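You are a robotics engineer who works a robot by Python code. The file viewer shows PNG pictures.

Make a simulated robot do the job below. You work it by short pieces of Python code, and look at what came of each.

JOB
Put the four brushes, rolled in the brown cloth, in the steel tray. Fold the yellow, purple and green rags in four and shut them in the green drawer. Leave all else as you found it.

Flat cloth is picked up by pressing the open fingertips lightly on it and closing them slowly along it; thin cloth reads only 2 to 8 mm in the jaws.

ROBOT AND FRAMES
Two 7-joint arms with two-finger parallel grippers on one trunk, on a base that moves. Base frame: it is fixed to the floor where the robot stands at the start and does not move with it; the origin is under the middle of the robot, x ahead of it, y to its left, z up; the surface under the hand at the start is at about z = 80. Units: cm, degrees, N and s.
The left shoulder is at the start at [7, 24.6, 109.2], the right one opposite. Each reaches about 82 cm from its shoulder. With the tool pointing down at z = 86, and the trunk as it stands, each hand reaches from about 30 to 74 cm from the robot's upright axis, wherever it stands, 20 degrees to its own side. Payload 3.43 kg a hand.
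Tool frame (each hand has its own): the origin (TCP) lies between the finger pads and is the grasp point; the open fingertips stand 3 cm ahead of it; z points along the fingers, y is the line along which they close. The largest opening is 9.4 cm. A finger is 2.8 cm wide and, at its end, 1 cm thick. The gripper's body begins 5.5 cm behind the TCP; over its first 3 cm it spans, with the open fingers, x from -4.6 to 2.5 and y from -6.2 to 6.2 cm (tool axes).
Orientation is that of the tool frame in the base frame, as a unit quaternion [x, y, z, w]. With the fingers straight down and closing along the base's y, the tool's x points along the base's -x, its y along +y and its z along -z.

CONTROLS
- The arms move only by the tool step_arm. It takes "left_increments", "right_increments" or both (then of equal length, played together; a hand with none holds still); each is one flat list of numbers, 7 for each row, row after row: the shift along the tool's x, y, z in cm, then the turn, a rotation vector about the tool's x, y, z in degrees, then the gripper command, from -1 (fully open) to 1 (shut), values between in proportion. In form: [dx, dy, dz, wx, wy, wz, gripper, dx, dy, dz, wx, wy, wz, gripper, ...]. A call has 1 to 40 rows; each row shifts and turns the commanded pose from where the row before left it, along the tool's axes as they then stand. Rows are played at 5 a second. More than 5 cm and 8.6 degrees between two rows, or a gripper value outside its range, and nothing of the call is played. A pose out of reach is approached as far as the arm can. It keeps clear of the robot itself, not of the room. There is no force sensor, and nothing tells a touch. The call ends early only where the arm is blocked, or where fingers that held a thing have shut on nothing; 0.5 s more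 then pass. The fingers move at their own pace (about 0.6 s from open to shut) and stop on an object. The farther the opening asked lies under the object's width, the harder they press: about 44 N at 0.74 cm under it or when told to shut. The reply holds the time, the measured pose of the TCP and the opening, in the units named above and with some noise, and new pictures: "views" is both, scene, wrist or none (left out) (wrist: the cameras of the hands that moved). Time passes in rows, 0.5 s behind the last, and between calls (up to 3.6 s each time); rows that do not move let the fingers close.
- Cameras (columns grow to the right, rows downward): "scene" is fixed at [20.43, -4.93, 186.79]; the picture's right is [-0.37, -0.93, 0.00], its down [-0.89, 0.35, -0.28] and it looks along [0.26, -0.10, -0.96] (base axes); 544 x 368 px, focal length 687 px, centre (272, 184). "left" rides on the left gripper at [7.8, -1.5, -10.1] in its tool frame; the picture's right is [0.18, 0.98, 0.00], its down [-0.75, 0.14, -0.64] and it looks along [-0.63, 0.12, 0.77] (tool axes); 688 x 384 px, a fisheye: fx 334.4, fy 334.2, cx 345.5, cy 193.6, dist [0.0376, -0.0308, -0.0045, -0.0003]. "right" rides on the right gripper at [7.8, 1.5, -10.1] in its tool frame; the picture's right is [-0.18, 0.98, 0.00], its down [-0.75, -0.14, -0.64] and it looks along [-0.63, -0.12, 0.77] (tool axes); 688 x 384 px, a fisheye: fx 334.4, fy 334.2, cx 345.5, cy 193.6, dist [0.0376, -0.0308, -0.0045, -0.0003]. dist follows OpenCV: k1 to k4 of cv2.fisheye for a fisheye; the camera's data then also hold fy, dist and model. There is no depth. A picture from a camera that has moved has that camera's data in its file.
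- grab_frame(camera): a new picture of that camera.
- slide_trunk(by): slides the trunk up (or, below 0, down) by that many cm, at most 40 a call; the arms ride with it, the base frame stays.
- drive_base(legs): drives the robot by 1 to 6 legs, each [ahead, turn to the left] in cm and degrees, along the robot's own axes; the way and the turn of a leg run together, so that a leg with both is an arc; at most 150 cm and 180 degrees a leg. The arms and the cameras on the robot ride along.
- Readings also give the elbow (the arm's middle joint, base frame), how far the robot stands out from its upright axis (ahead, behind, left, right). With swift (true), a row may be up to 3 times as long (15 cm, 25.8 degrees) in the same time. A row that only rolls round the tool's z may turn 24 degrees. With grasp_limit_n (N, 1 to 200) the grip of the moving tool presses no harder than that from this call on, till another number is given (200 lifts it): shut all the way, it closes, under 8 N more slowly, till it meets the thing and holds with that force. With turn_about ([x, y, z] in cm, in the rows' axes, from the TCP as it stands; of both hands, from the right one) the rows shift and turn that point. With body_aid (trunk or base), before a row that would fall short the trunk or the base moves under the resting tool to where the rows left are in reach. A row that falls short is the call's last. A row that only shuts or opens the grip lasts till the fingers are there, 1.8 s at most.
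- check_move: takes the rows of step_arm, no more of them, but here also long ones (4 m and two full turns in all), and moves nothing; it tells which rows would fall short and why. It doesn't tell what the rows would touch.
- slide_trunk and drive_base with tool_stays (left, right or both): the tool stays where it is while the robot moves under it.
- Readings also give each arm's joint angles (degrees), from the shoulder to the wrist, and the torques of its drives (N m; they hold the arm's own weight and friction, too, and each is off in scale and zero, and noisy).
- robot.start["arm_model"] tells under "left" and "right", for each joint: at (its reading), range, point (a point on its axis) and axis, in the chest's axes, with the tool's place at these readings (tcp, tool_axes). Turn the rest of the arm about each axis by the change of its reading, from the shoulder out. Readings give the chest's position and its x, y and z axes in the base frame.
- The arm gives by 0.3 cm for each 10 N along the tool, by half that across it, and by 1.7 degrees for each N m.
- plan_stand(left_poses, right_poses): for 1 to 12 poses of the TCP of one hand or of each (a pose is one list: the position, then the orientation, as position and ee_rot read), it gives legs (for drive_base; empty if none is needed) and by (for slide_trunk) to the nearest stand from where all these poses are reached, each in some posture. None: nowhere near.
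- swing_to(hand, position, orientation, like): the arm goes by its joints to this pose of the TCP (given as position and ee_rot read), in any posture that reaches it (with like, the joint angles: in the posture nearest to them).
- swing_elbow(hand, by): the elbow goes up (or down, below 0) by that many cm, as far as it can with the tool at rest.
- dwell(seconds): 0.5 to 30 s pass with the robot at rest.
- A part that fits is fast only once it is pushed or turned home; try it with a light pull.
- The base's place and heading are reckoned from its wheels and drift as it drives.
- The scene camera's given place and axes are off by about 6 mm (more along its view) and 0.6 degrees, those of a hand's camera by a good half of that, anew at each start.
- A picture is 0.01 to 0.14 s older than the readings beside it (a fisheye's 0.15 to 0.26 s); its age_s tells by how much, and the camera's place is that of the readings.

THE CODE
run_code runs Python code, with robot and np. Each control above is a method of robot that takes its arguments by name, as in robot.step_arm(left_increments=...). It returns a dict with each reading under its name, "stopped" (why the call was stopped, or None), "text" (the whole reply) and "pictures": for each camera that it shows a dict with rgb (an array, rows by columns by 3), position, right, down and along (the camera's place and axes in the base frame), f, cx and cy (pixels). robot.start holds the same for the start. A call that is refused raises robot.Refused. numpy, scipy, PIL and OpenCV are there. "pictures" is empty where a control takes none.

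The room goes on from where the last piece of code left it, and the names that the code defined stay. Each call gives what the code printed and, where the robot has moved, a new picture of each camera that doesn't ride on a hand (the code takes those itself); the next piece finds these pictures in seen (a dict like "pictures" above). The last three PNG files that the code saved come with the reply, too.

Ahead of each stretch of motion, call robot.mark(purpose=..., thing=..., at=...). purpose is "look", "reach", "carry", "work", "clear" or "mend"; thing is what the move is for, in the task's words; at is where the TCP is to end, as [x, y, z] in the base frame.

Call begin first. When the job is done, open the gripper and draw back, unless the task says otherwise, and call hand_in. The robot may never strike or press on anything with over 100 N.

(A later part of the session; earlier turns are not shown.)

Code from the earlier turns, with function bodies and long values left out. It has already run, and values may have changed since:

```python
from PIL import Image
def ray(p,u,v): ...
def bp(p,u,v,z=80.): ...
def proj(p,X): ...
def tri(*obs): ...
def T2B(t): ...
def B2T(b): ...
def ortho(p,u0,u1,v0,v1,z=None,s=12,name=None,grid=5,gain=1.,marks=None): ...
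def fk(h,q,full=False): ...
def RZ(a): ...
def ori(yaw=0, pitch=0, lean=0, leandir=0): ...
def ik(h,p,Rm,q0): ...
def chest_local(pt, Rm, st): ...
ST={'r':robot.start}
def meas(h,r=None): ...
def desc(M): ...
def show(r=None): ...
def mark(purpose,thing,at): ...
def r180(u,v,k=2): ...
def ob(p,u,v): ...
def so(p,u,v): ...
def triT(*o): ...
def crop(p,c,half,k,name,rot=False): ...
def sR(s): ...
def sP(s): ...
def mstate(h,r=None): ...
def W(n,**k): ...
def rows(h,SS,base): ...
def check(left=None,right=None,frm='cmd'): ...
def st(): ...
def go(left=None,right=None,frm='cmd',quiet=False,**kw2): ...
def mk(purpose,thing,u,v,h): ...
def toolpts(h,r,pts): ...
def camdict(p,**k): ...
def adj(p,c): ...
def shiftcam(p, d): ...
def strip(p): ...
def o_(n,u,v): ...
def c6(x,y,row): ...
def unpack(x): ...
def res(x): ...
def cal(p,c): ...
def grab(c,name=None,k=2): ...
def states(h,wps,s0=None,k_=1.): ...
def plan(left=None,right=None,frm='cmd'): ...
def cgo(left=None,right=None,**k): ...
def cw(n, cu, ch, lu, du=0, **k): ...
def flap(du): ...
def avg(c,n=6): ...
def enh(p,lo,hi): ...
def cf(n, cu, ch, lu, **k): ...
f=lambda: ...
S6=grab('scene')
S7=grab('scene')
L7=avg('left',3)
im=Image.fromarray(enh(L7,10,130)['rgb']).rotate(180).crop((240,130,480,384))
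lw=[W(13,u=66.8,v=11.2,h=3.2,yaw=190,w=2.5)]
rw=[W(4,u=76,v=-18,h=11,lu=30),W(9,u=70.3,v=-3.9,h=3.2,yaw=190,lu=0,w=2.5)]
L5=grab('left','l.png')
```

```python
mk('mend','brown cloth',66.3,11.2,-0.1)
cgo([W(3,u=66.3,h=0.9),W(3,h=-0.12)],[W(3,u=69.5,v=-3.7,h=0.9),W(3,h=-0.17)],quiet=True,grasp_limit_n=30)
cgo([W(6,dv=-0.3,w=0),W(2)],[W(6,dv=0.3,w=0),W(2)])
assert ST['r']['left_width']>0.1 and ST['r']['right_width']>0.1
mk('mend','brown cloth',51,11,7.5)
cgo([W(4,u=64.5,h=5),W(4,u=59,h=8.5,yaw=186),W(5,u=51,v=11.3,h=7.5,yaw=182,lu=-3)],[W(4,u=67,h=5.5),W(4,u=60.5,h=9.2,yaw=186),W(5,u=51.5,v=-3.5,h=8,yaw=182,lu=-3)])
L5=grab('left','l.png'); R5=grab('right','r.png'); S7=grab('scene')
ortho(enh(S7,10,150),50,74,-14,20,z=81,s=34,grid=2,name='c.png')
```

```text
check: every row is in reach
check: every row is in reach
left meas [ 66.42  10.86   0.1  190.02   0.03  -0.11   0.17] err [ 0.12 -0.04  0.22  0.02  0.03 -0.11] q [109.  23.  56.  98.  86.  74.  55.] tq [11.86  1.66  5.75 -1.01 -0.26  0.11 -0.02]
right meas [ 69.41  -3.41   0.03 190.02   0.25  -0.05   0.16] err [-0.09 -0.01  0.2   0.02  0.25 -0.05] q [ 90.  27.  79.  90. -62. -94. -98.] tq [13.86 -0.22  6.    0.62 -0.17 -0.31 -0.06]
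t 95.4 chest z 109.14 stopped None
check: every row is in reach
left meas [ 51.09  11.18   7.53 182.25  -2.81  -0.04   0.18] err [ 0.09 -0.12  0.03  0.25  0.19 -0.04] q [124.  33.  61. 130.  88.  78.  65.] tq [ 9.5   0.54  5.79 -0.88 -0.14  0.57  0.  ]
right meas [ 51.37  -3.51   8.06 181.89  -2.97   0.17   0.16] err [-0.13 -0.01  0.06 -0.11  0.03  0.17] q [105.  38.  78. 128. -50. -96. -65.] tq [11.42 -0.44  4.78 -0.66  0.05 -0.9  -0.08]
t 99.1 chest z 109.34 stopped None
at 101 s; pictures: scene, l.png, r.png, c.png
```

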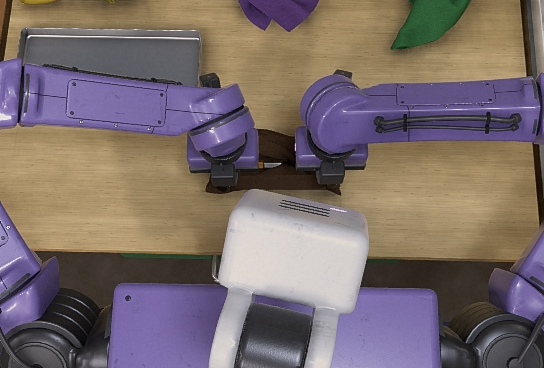

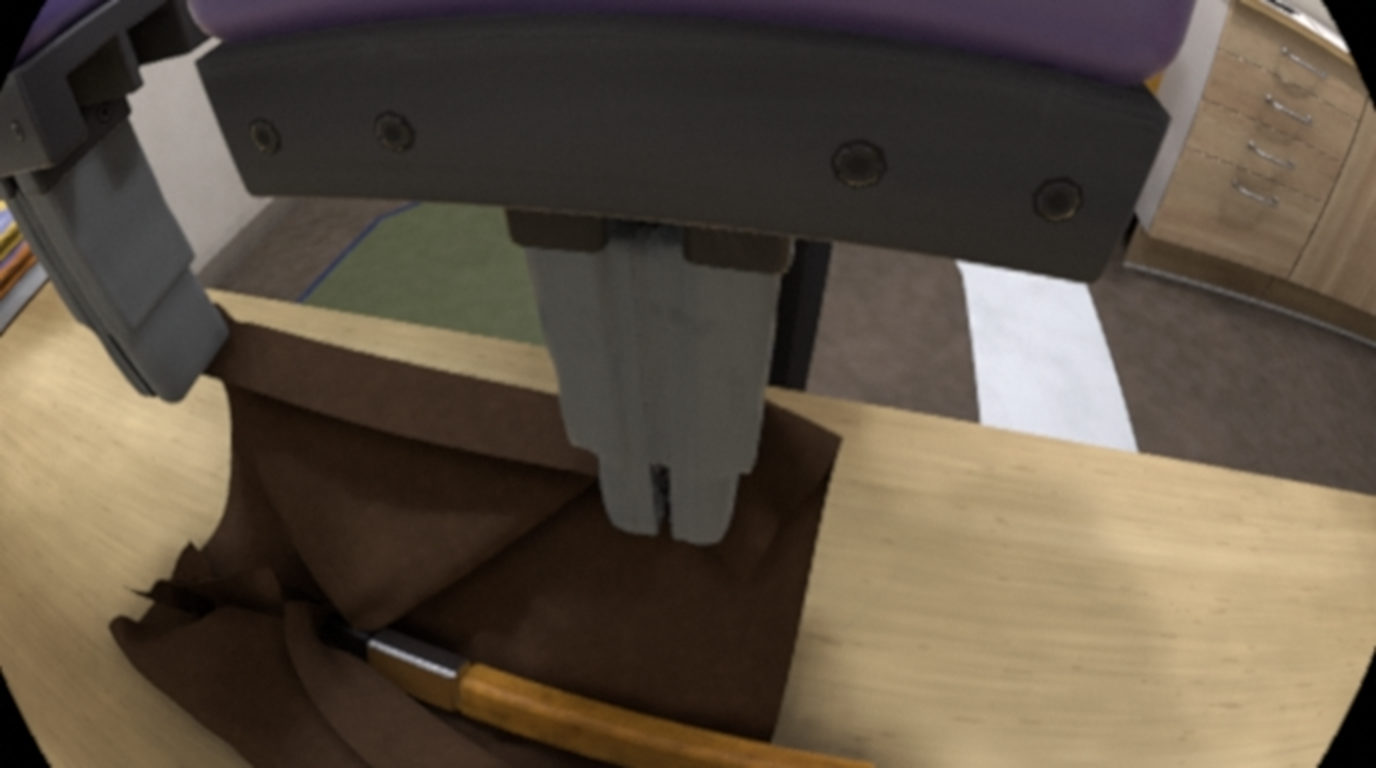

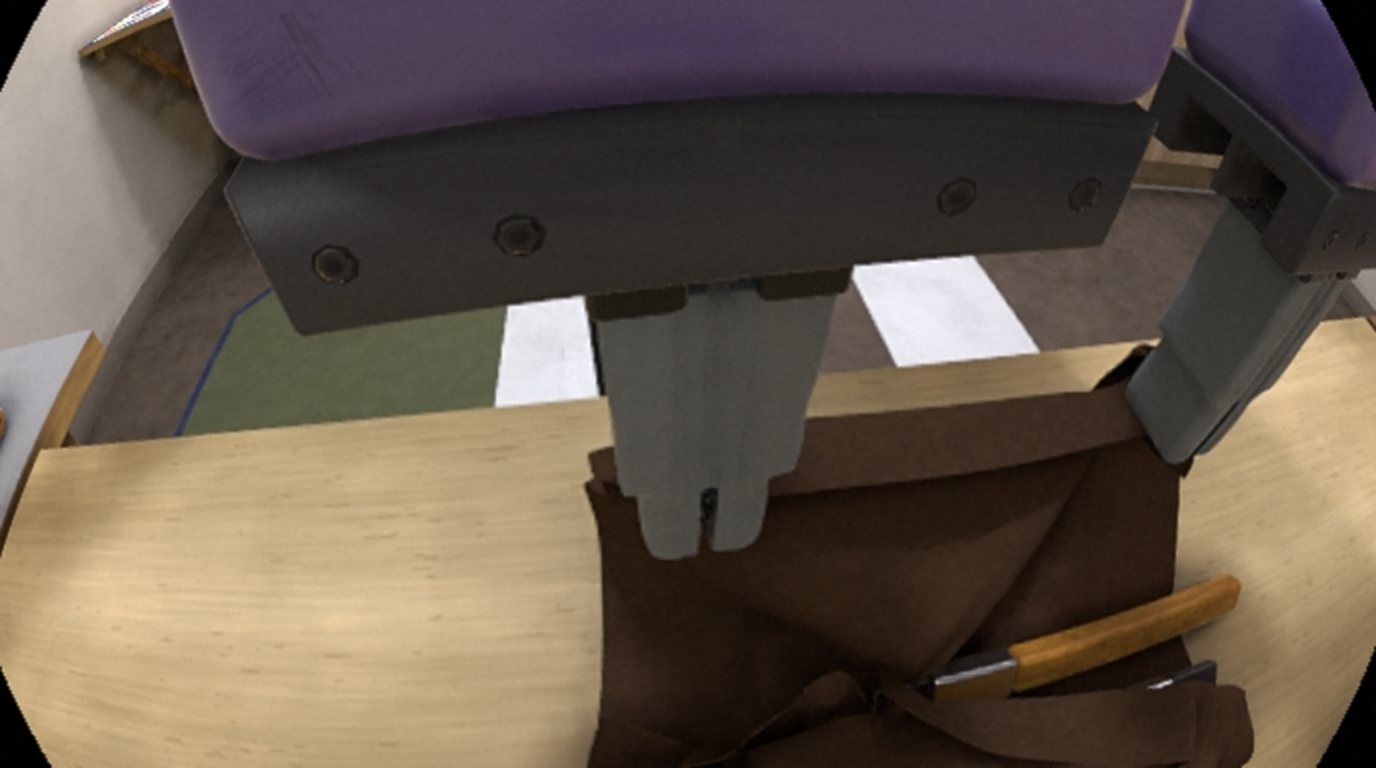

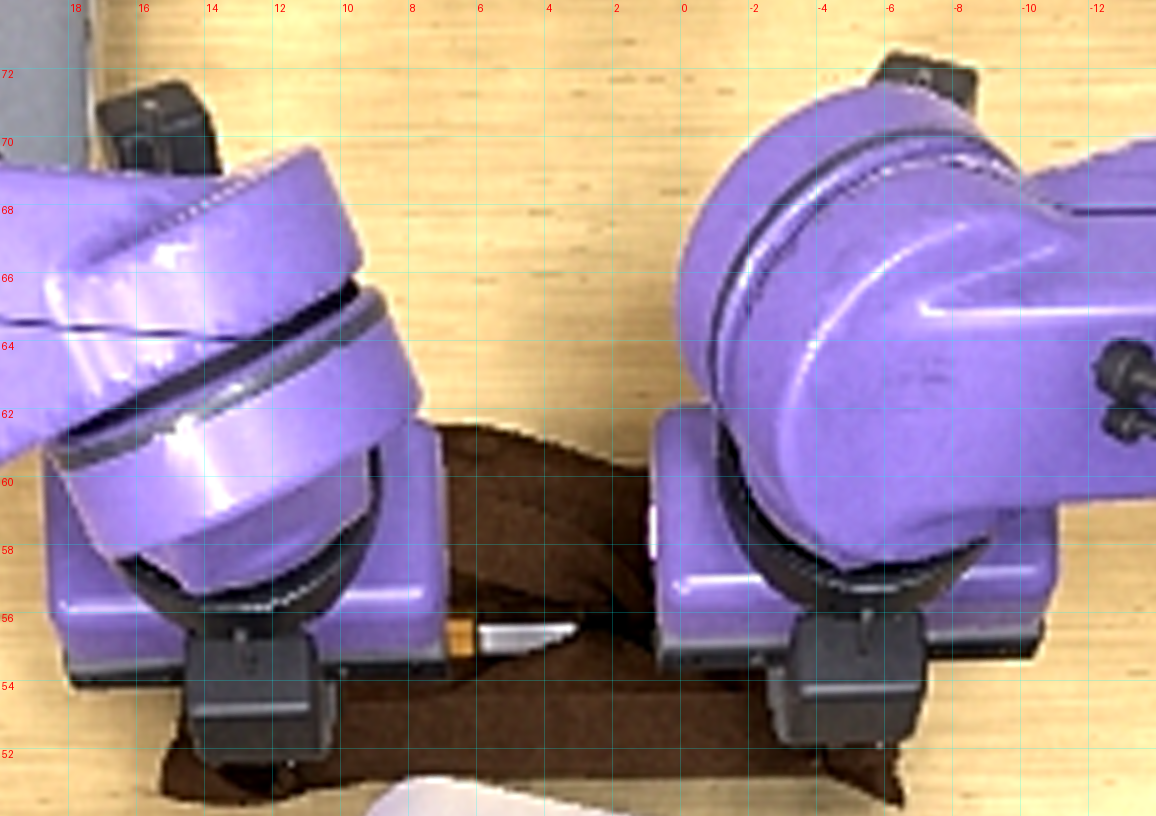

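```python
print(triT(ob(L5,466,668),ob(R5,1010,652)),B2T(bp(*ob(R5,1230,578),81.3)),B2T(bp(*ob(L5,860,762),81.3)))
mk('mend','brown cloth',46.5,11.5,1)
cgo([W(6,u=46.6,v=11.3,h=1.0,lu=-8)],[W(6,u=47.4,v=-3.5,h=1.0,lu=-8)],quiet=True)
go([W(3,w=3.0,dv=0.6)],quiet=True)
mk('mend','brushes',54.5,15,6)
cgo([W(3,h=4.5),W(11,u=54.5,v=15,h=6,yaw=268,lu=0,w=3.4)])
L5=grab('left','l.png'); R5=grab('right','r.png'); S7=grab('scene')
ortho(enh(L5,10,150),42,68,-12,22,z=81,s=34,grid=2,name='c.png')
```

```text
(array([55.  ,  6.06, 81.71]), [0.12, 0.12]) [55.35 17.34 81.3 ] [54.92 17.12 81.3 ]
check: every row is in reach
check: every row is in reach
left meas [ 54.57  14.98   6.02 268.01   0.03  -0.16   3.28] err [ 0.07 -0.02  0.02  0.01  0.03 -0.16] q [123.  40.  56. 129.  81.  78. 145.] tq [ 9.69 -0.89  7.08 -1.41 -0.12  0.03 -0.02]
right meas [ 47.39  -3.57   1.03 181.97  -7.92   0.26   0.16] err [-0.01 -0.07  0.03 -0.03  0.08  0.26] q [ 96.  37.  72. 131. -60. -90. -64.] tq [10.66 -0.89  5.44  1.08  0.06 -0.12 -0.01]
t 108.6 chest z 109.16 stopped None
at 109 s; pictures: scene, l.png, r.png, c.png
```

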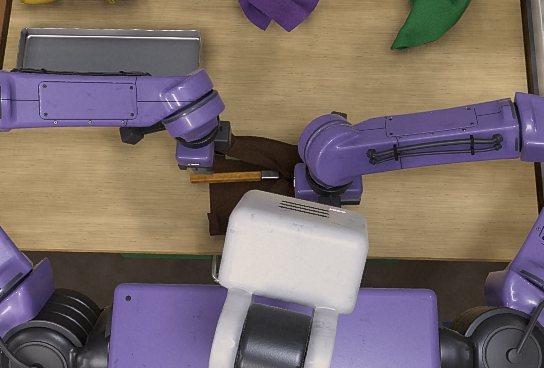

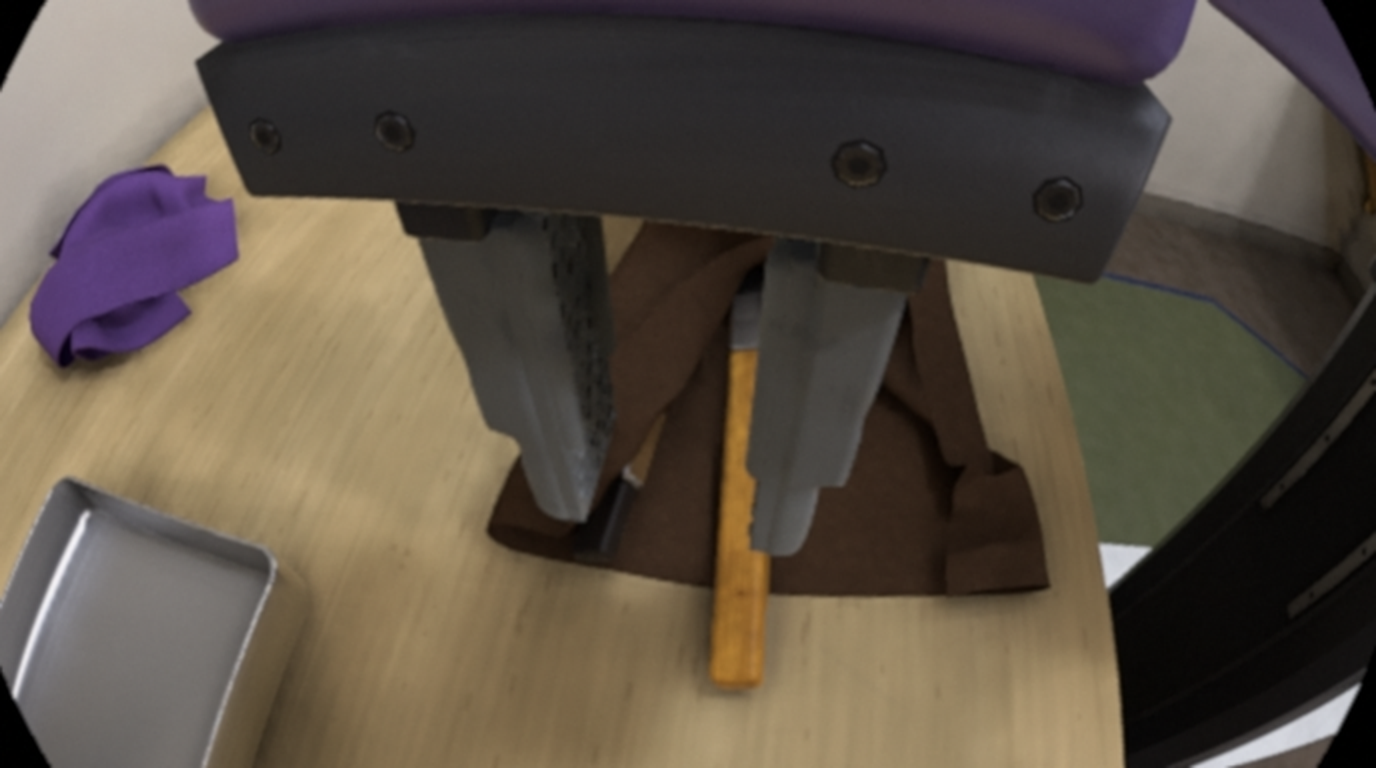

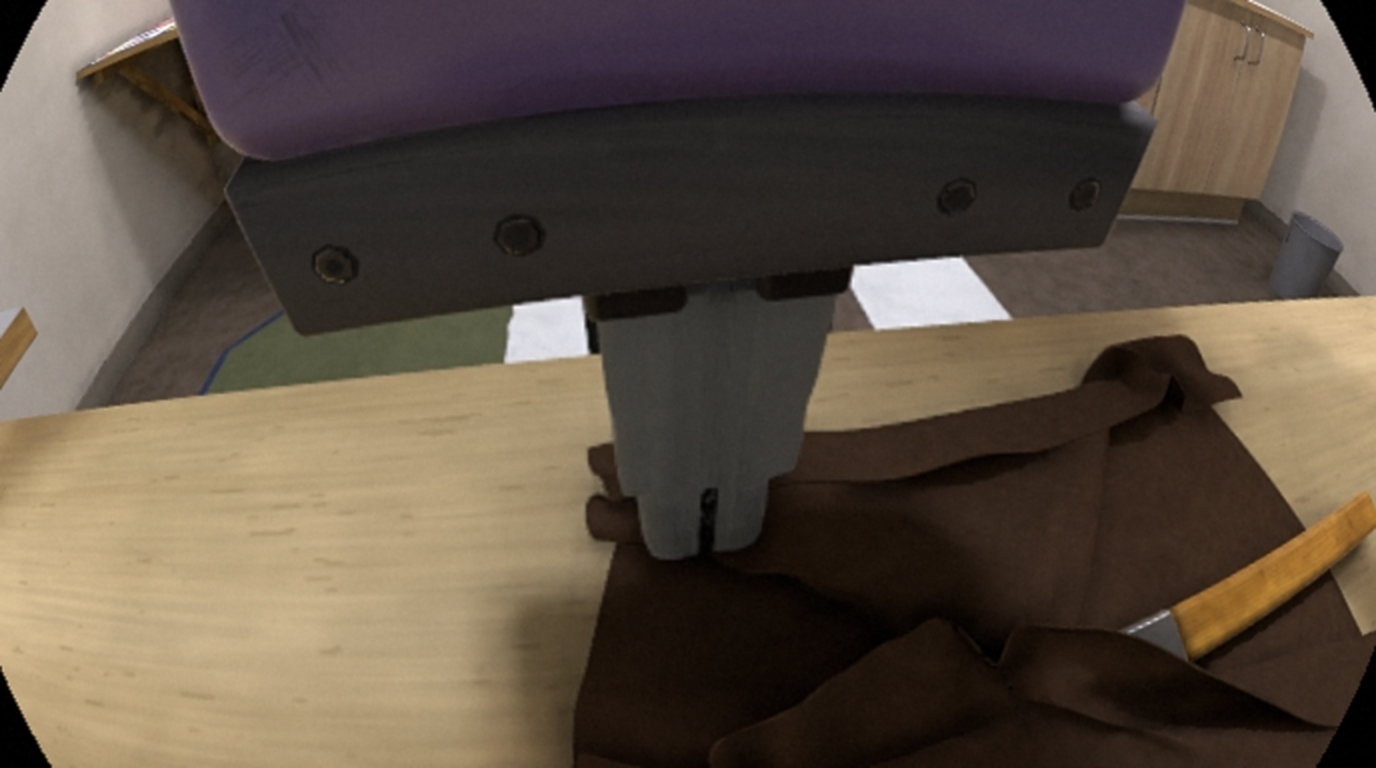

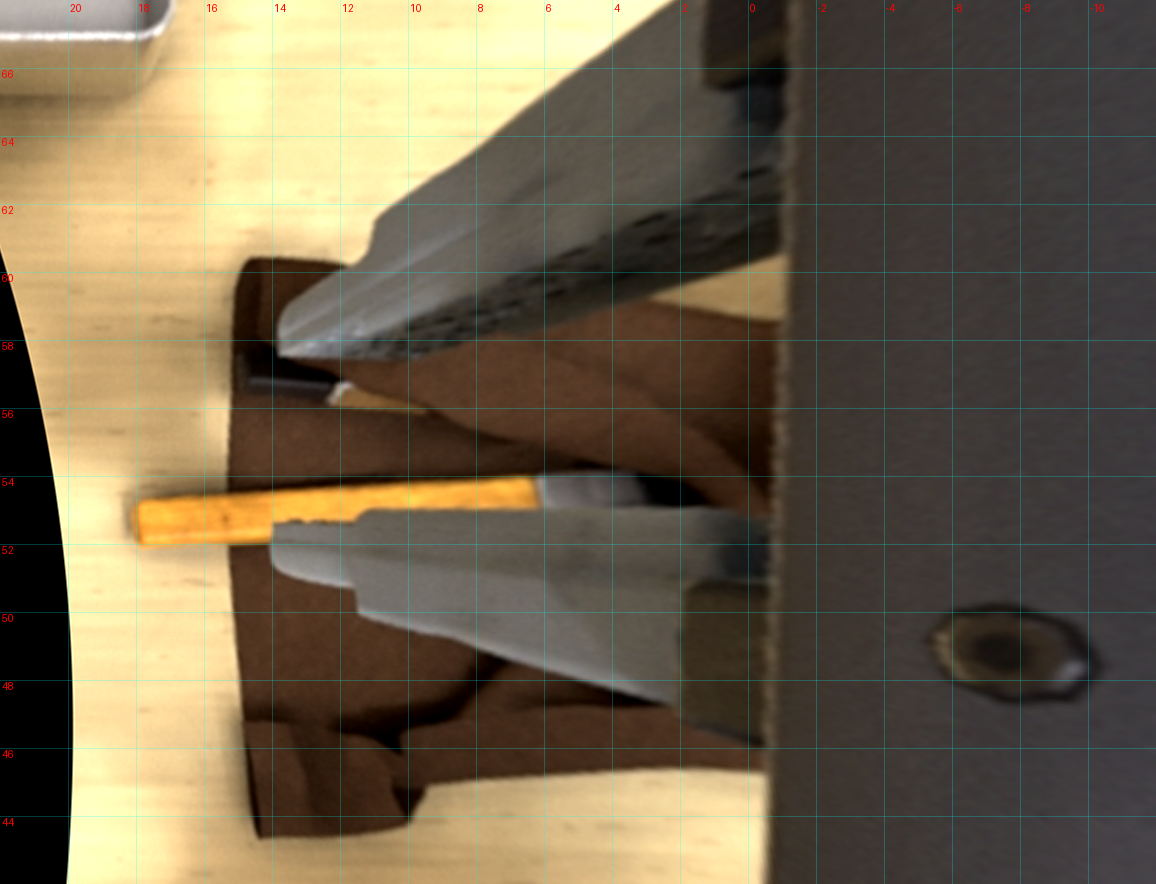

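```python
mk('mend','brushes',53.1,11.5,0.5)
cgo([W(3,u=53.05,v=11.5,h=3,yaw=273.5),W(3,h=0.55)],quiet=True)
go([W(1,w=0)],grasp_limit_n=20)
assert 0.8<ST['r']['left_width']<1.6
mk('mend','brushes',52.8,17.5,2)
cgo([W(3,v=13,h=1.3),W(6,u=52.8,v=17.5,h=2.0)])
L5=grab('left','l.png'); R5=grab('right','r.png'); S7=grab('scene')
ortho(enh(S7,10,150),42,68,-12,28,z=81,s=30,grid=2,name='c.png')
```

```text
check: every row is in reach
left meas [ 53.14  11.46   0.56 273.8   -0.16  -0.04   1.32] err [ 0.09 -0.04  0.01  0.3  -0.16 -0.04] q [115.  30.  56. 126.  76.  72. 162.] tq [10.48  0.44  6.95 -0.74 -0.17 -0.05 -0.02]
right meas [ 47.39  -3.58   1.02 181.97  -7.92   0.26   0.16] err [-0.01 -0.08  0.02 -0.03  0.08  0.26] q [ 96.  37.  72. 131. -60. -90. -64.] tq [10.58 -0.94  5.4   1.07  0.12 -0.18  0.02]
t 111.8 chest z 109.21 stopped None
check: every row is in reach
left meas [ 52.89  17.44   1.99 273.8   -0.16  -0.04   1.31] err [ 0.09 -0.06 -0.01  0.3  -0.16 -0.04] q [121.  43.  50. 133.  75.  73. 154.] tq [10.19 -0.36  6.52 -0.32 -0.21  0.06 -0.04]
right meas [ 47.39  -3.57   1.02 181.97  -7.92   0.26   0.16] err [-0.01 -0.07  0.02 -0.03  0.08  0.26] q [ 96.  37.  72. 131. -60. -90. -64.] tq [10.88 -1.36  5.4   1.13  0.11 -0.15  0.02]
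t 114.1 chest z 109.21 stopped None
at 114 s; pictures: scene, l.png, r.png, c.png
```

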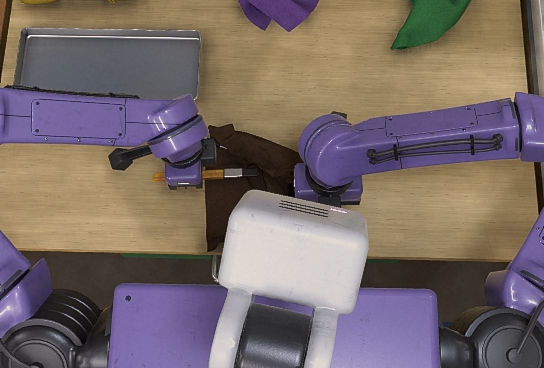

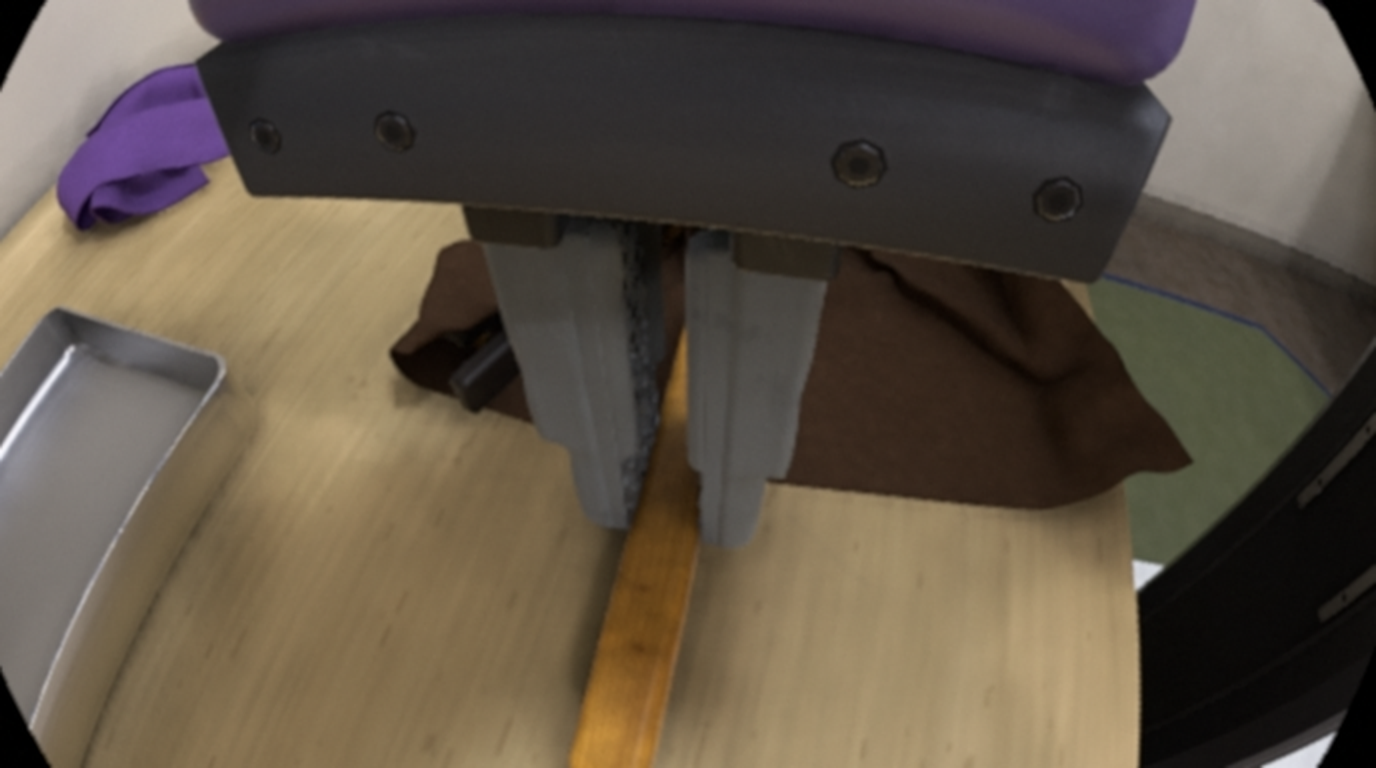

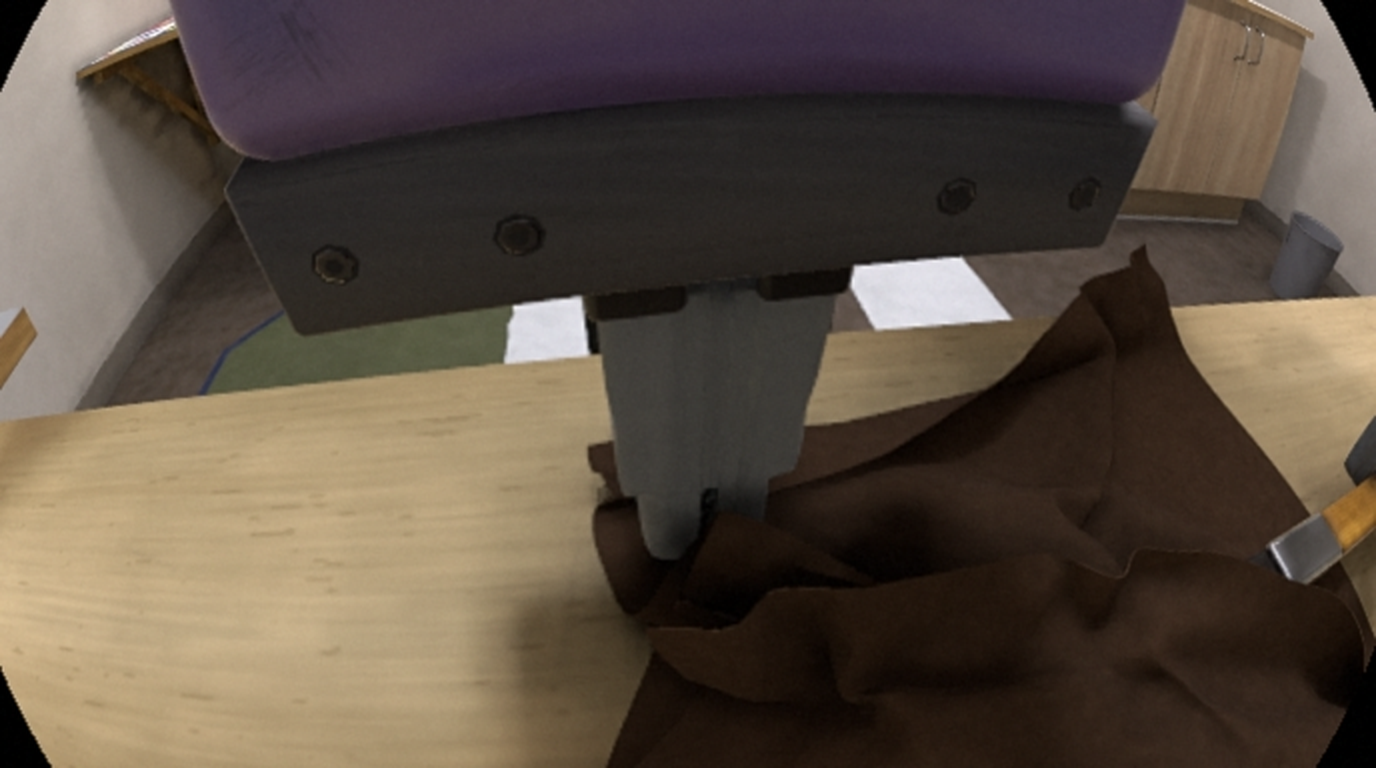

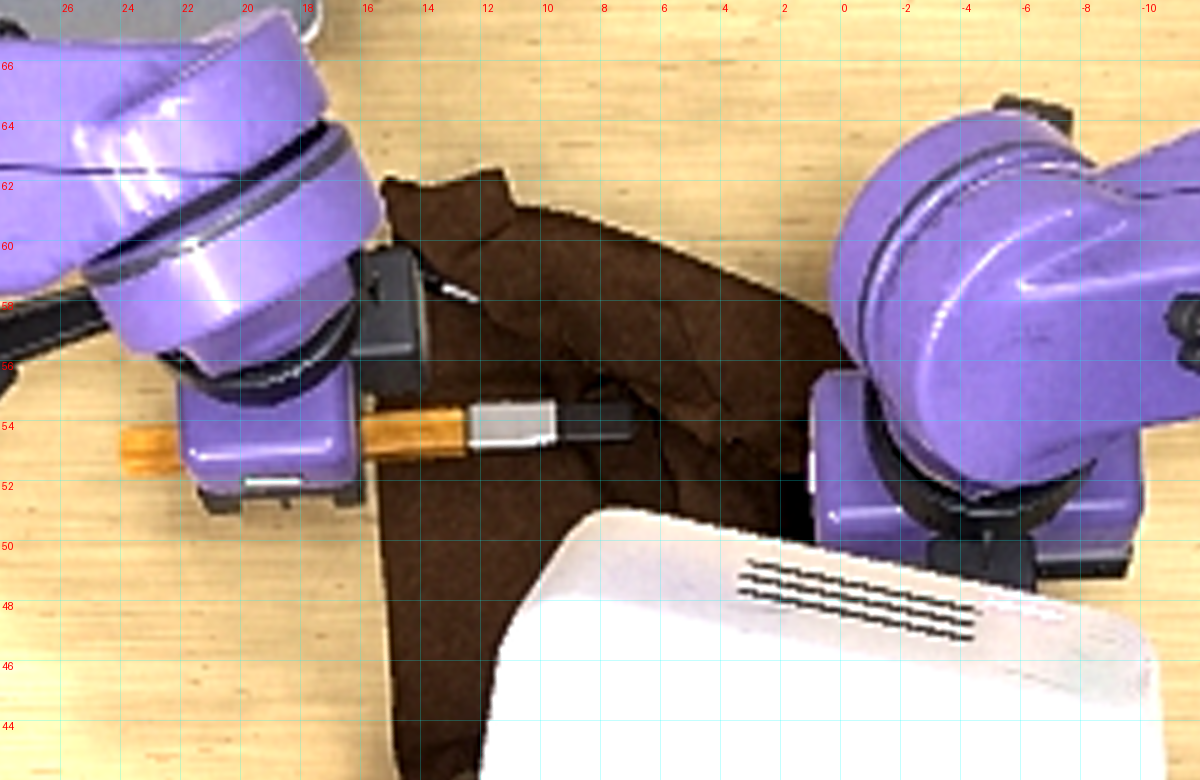

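```python
mk('mend','brushes',53,33,0.4)
cgo([W(6,u=53,v=32,h=1.8,yaw=270),W(3,v=33,h=0.35)],quiet=True)
go([W(1,w=3.2)],quiet=True)
mk('mend','brown cloth',57,14,11)
cgo([W(3,h=4.5,v=32.5),W(8,u=57,v=13,h=11,yaw=265,lv=12)])
L5=grab('left','l.png'); R5=grab('right','r.png'); S7=grab('scene')
ortho(enh(L5,10,130),38,68,-14,20,z=81,s=34,grid=2,name='c.png')
```

```text
check: every row is in reach
check: every row is in reach
left meas [ 57.08  13.    11.04 265.28  -0.07  11.83   3.22] err [ 0.08  0.    0.04  0.28 -0.07 -0.17] q [129.  24.  58. 117.  89.  91. 135.] tq [11.53  1.2   6.87 -2.26 -0.09  0.14 -0.06]
right meas [ 47.39  -3.56   1.02 181.97  -7.92   0.26   0.16] err [-0.01 -0.06  0.02 -0.03  0.08  0.26] q [ 96.  37.  72. 131. -60. -90. -64.] tq [10.41 -0.61  5.25  1.03  0.12 -0.14  0.01]
t 119.7 chest z 109.21 stopped None
at 120 s; pictures: scene, l.png, r.png, c.png
```

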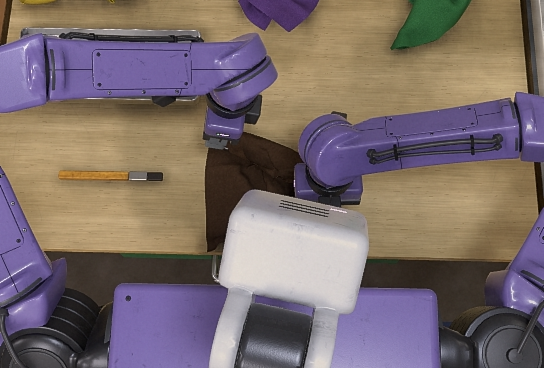

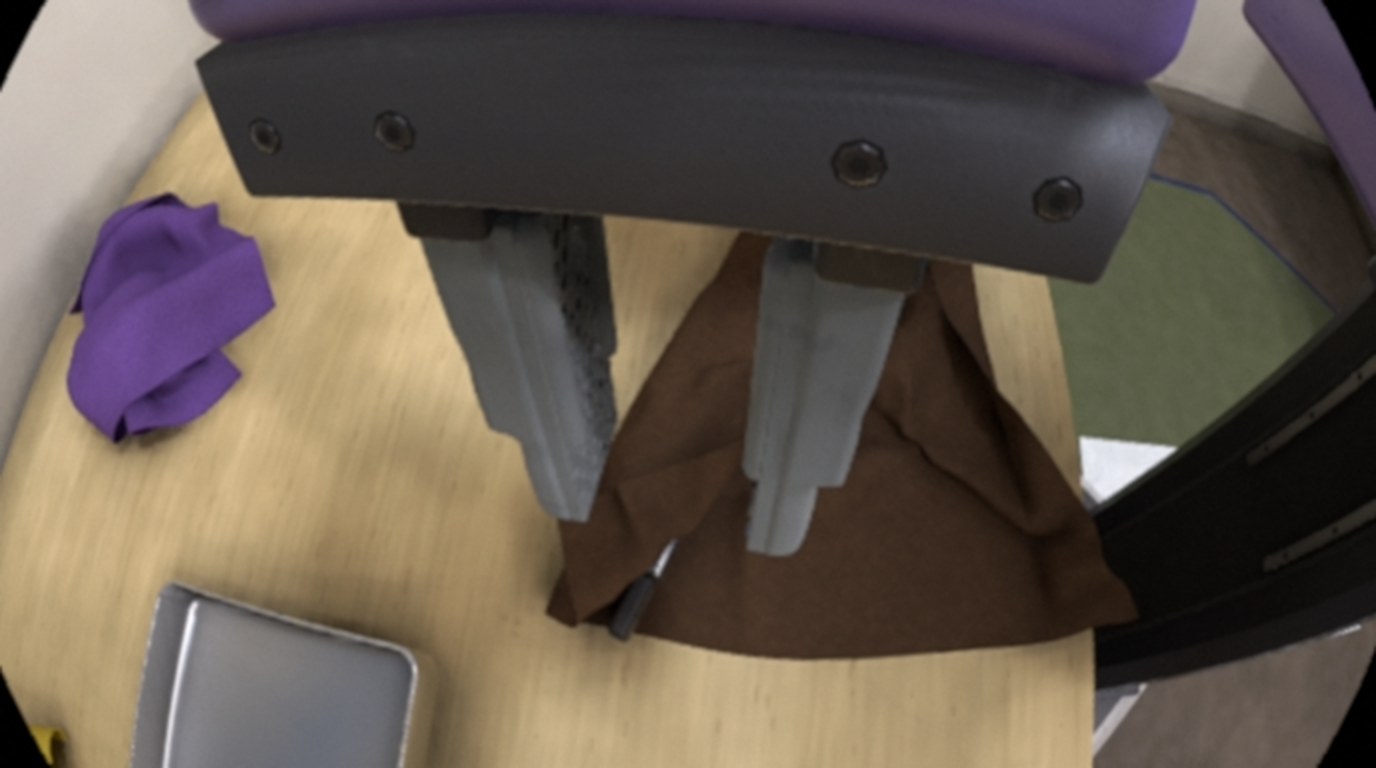

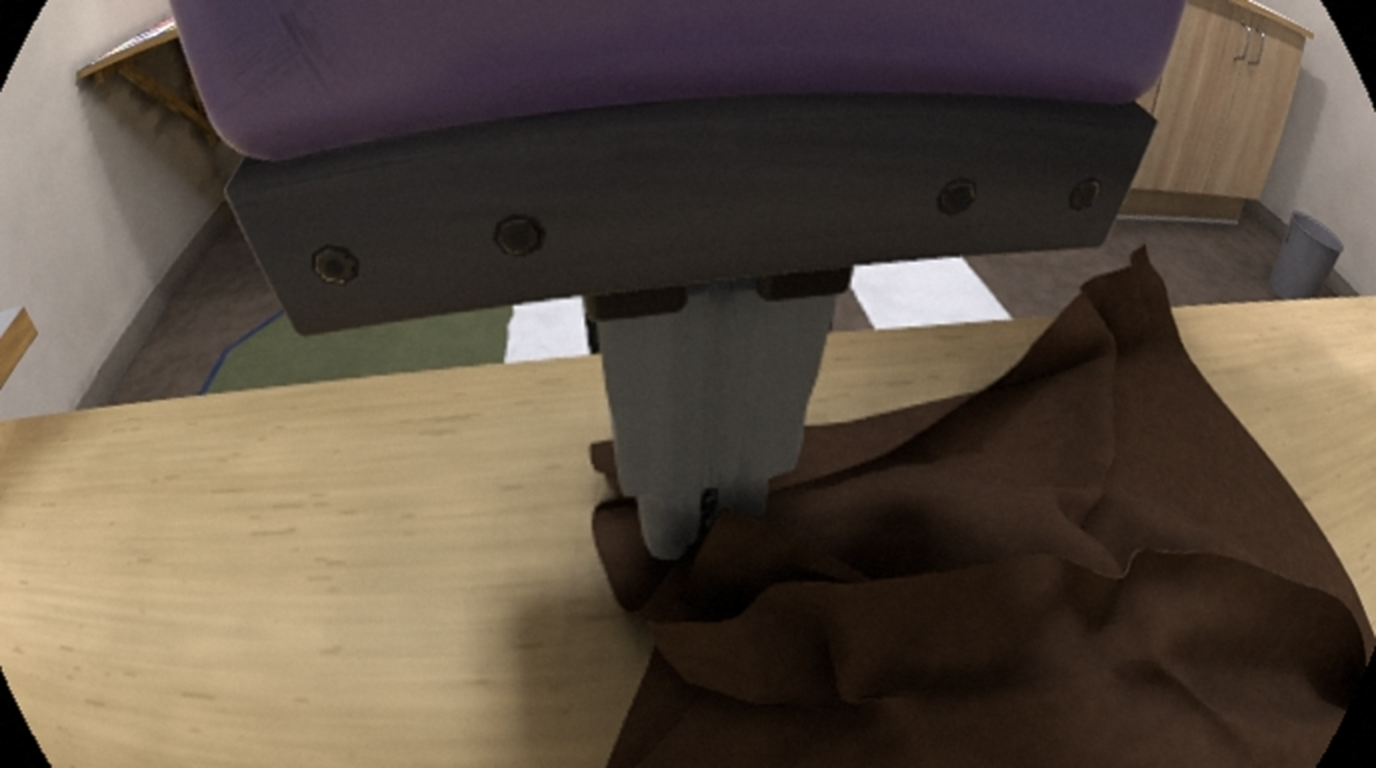

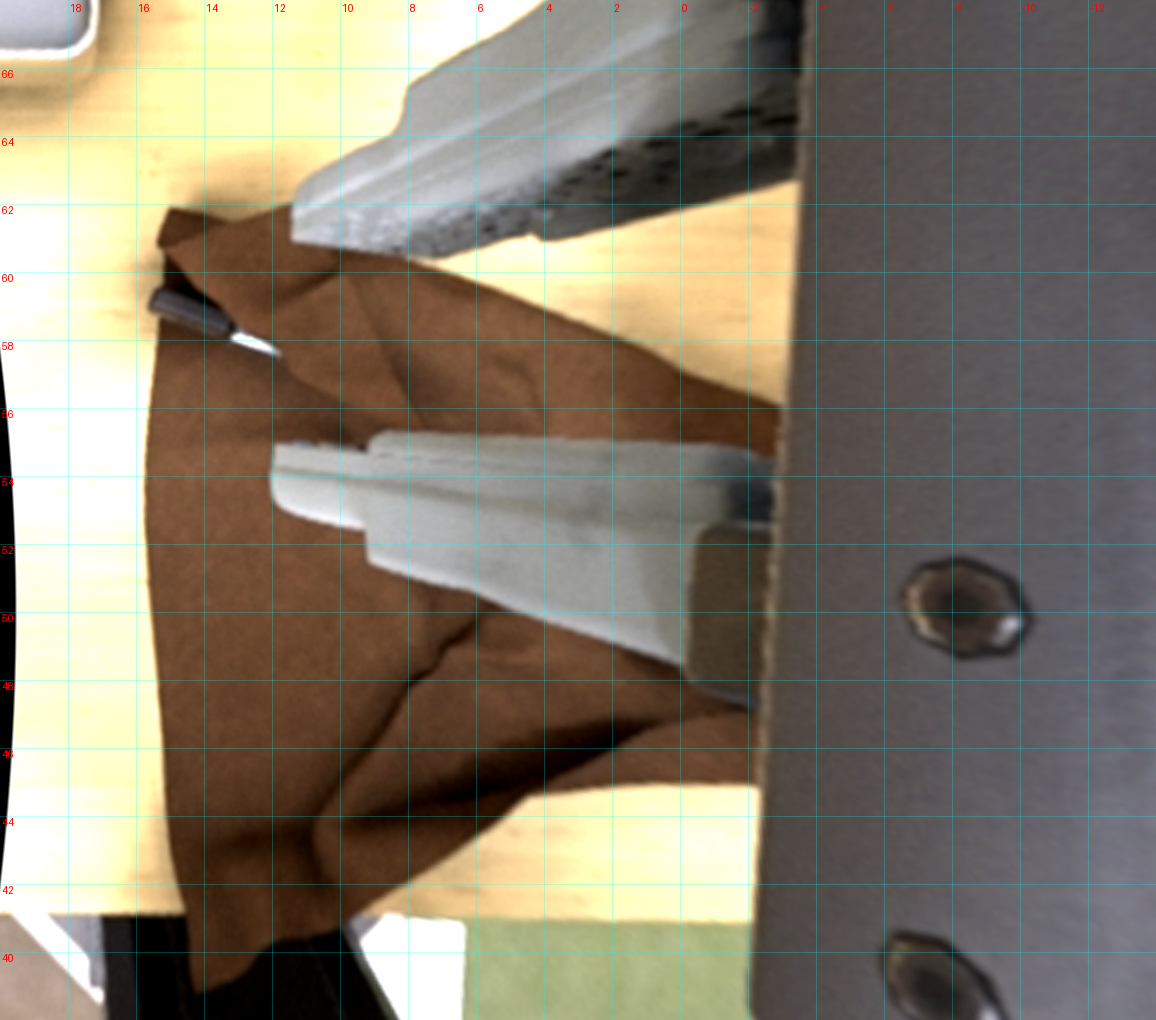

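```python
mk('mend','brown cloth',52,-9,11)
go(None,[W(3,w=3.2)],quiet=True)
cgo(None,[W(4,u=47.6,v=-4.5,h=6),W(10,u=53,v=-9,h=11,yaw=100,lu=0,lv=-12)])
L5=grab('left','l.png'); R5=avg('right',3); S7=grab('scene')
im=Image.fromarray(enh(R5,10,130)['rgb']).rotate(180); im.resize((im.width*2,im.height*2),Image.BICUBIC).save('r.png')
ortho(enh(S7,10,150),42,68,-14,20,z=81,s=34,grid=2,name='c.png')
```

```text
check: every row is in reach
left meas [ 57.08  12.97  11.05 265.28  -0.    11.92   3.22] err [ 0.08 -0.03  0.05  0.28 -0.   -0.08] q [129.  24.  58. 117.  89.  91. 135.] tq [10.82  1.49  6.53 -2.27 -0.22  0.12 -0.04]
right meas [ 52.92  -9.    11.05 100.19   0.16 -11.72   3.23] err [-0.08 -0.    0.05  0.19  0.16  0.28] q [131.  34.  60. 128. -40. -94.   9.] tq [10.69 -0.39  4.64 -2.1  -0.14 -0.28  0.02]
t 125.3 chest z 109.25 stopped None
at 125 s; pictures: scene, l.png, r.png, c.png
```

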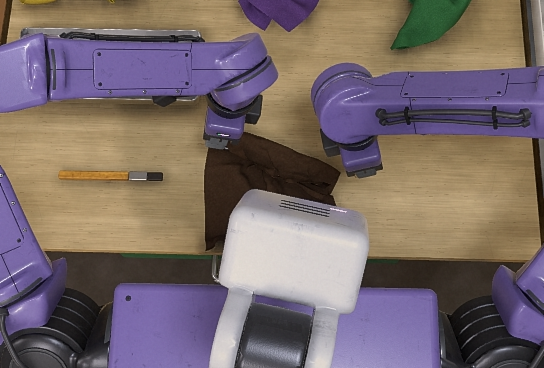

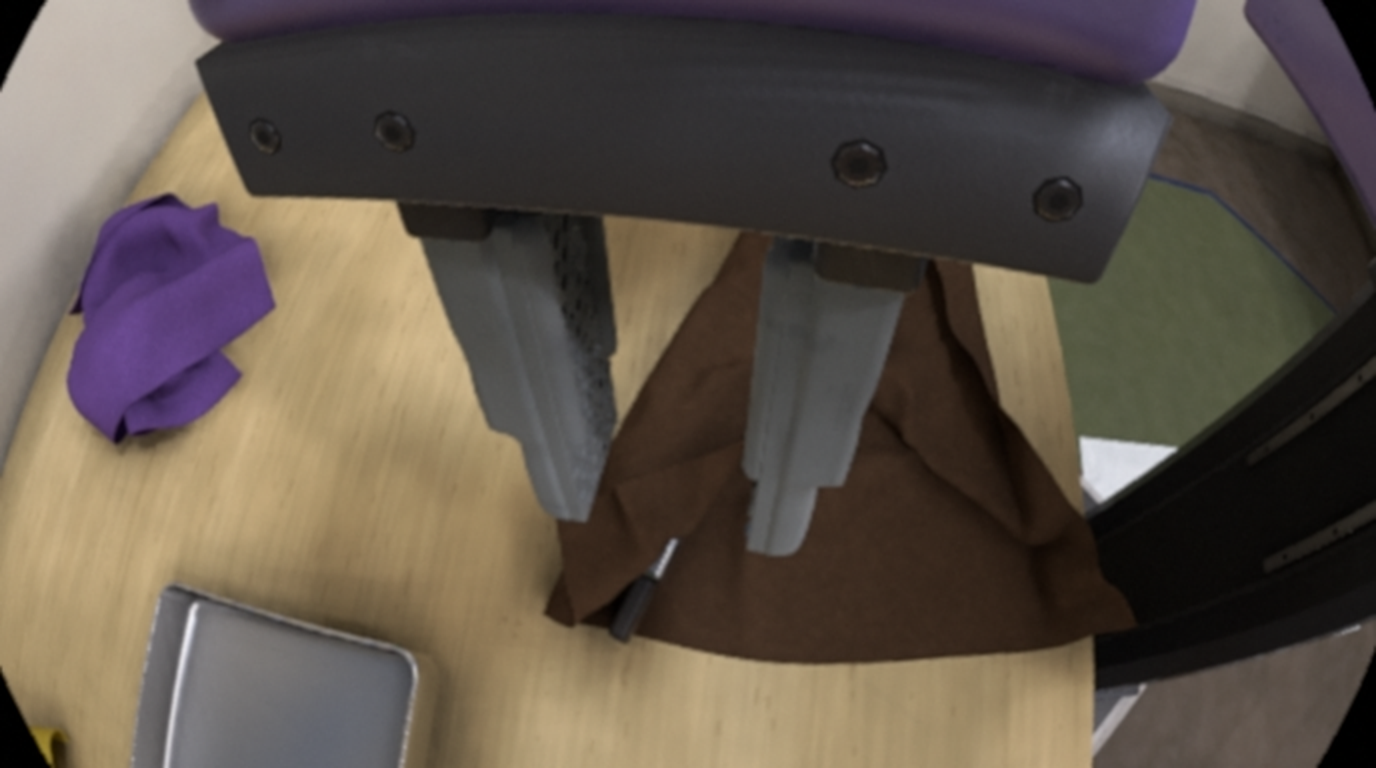

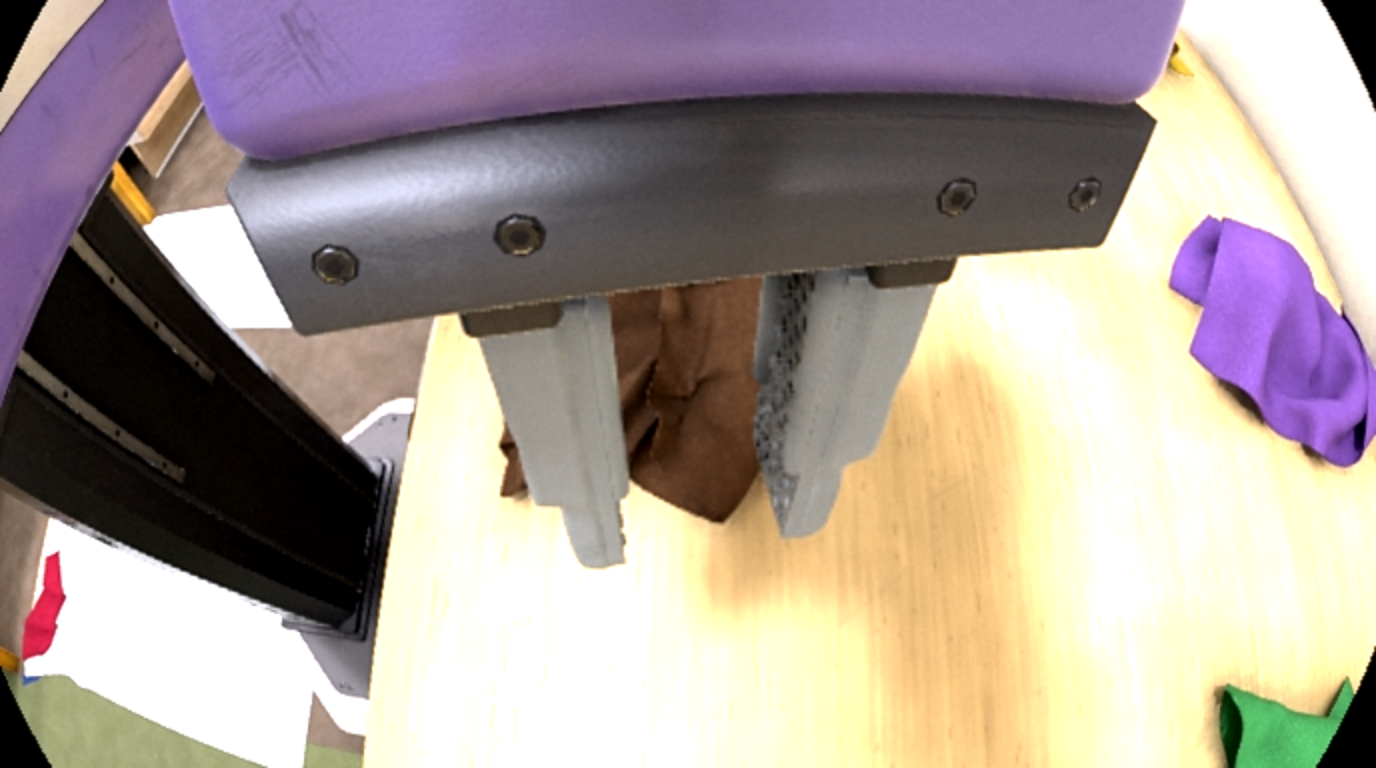

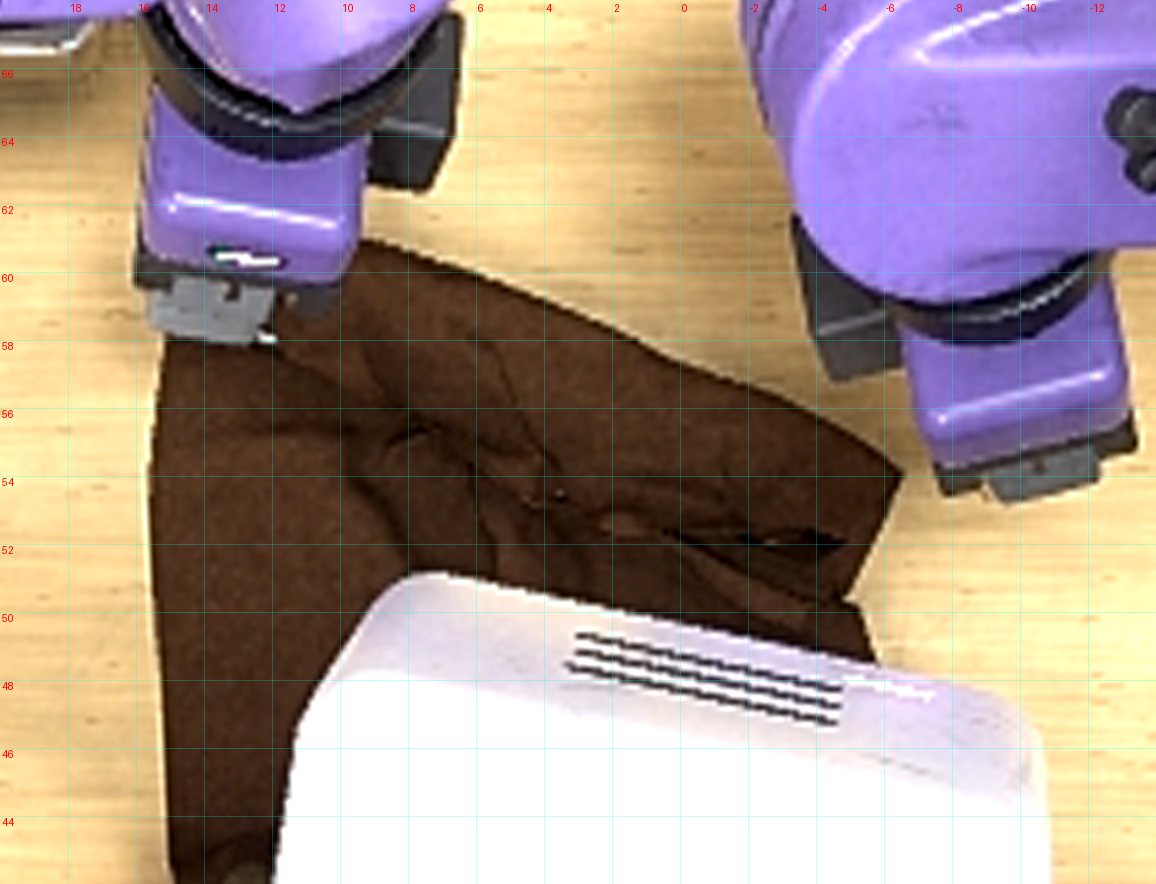

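```python
def zoom(p,box,k,name,lo=10,hi=130,rot=True):
    im=Image.fromarray(enh(p,lo,hi)['rgb'])
    if rot: im=im.rotate(180)
    im=im.crop(tuple(int(b/2) for b in box)); im=im.resize((im.width*k,im.height*k),Image.BICUBIC); im.save(name)
zoom(R5,(480,260,840,560),7,'r.png',10,110)
La=avg('left',4); zoom(La,(500,220,1160,700),4,'l.png',10,120)
Sa=avg('scene',8); zoom(Sa,(390,230,720,440),8,'c.png',10,90,False)
```

```text
at 125 s; pictures: r.png, l.png, c.png
```

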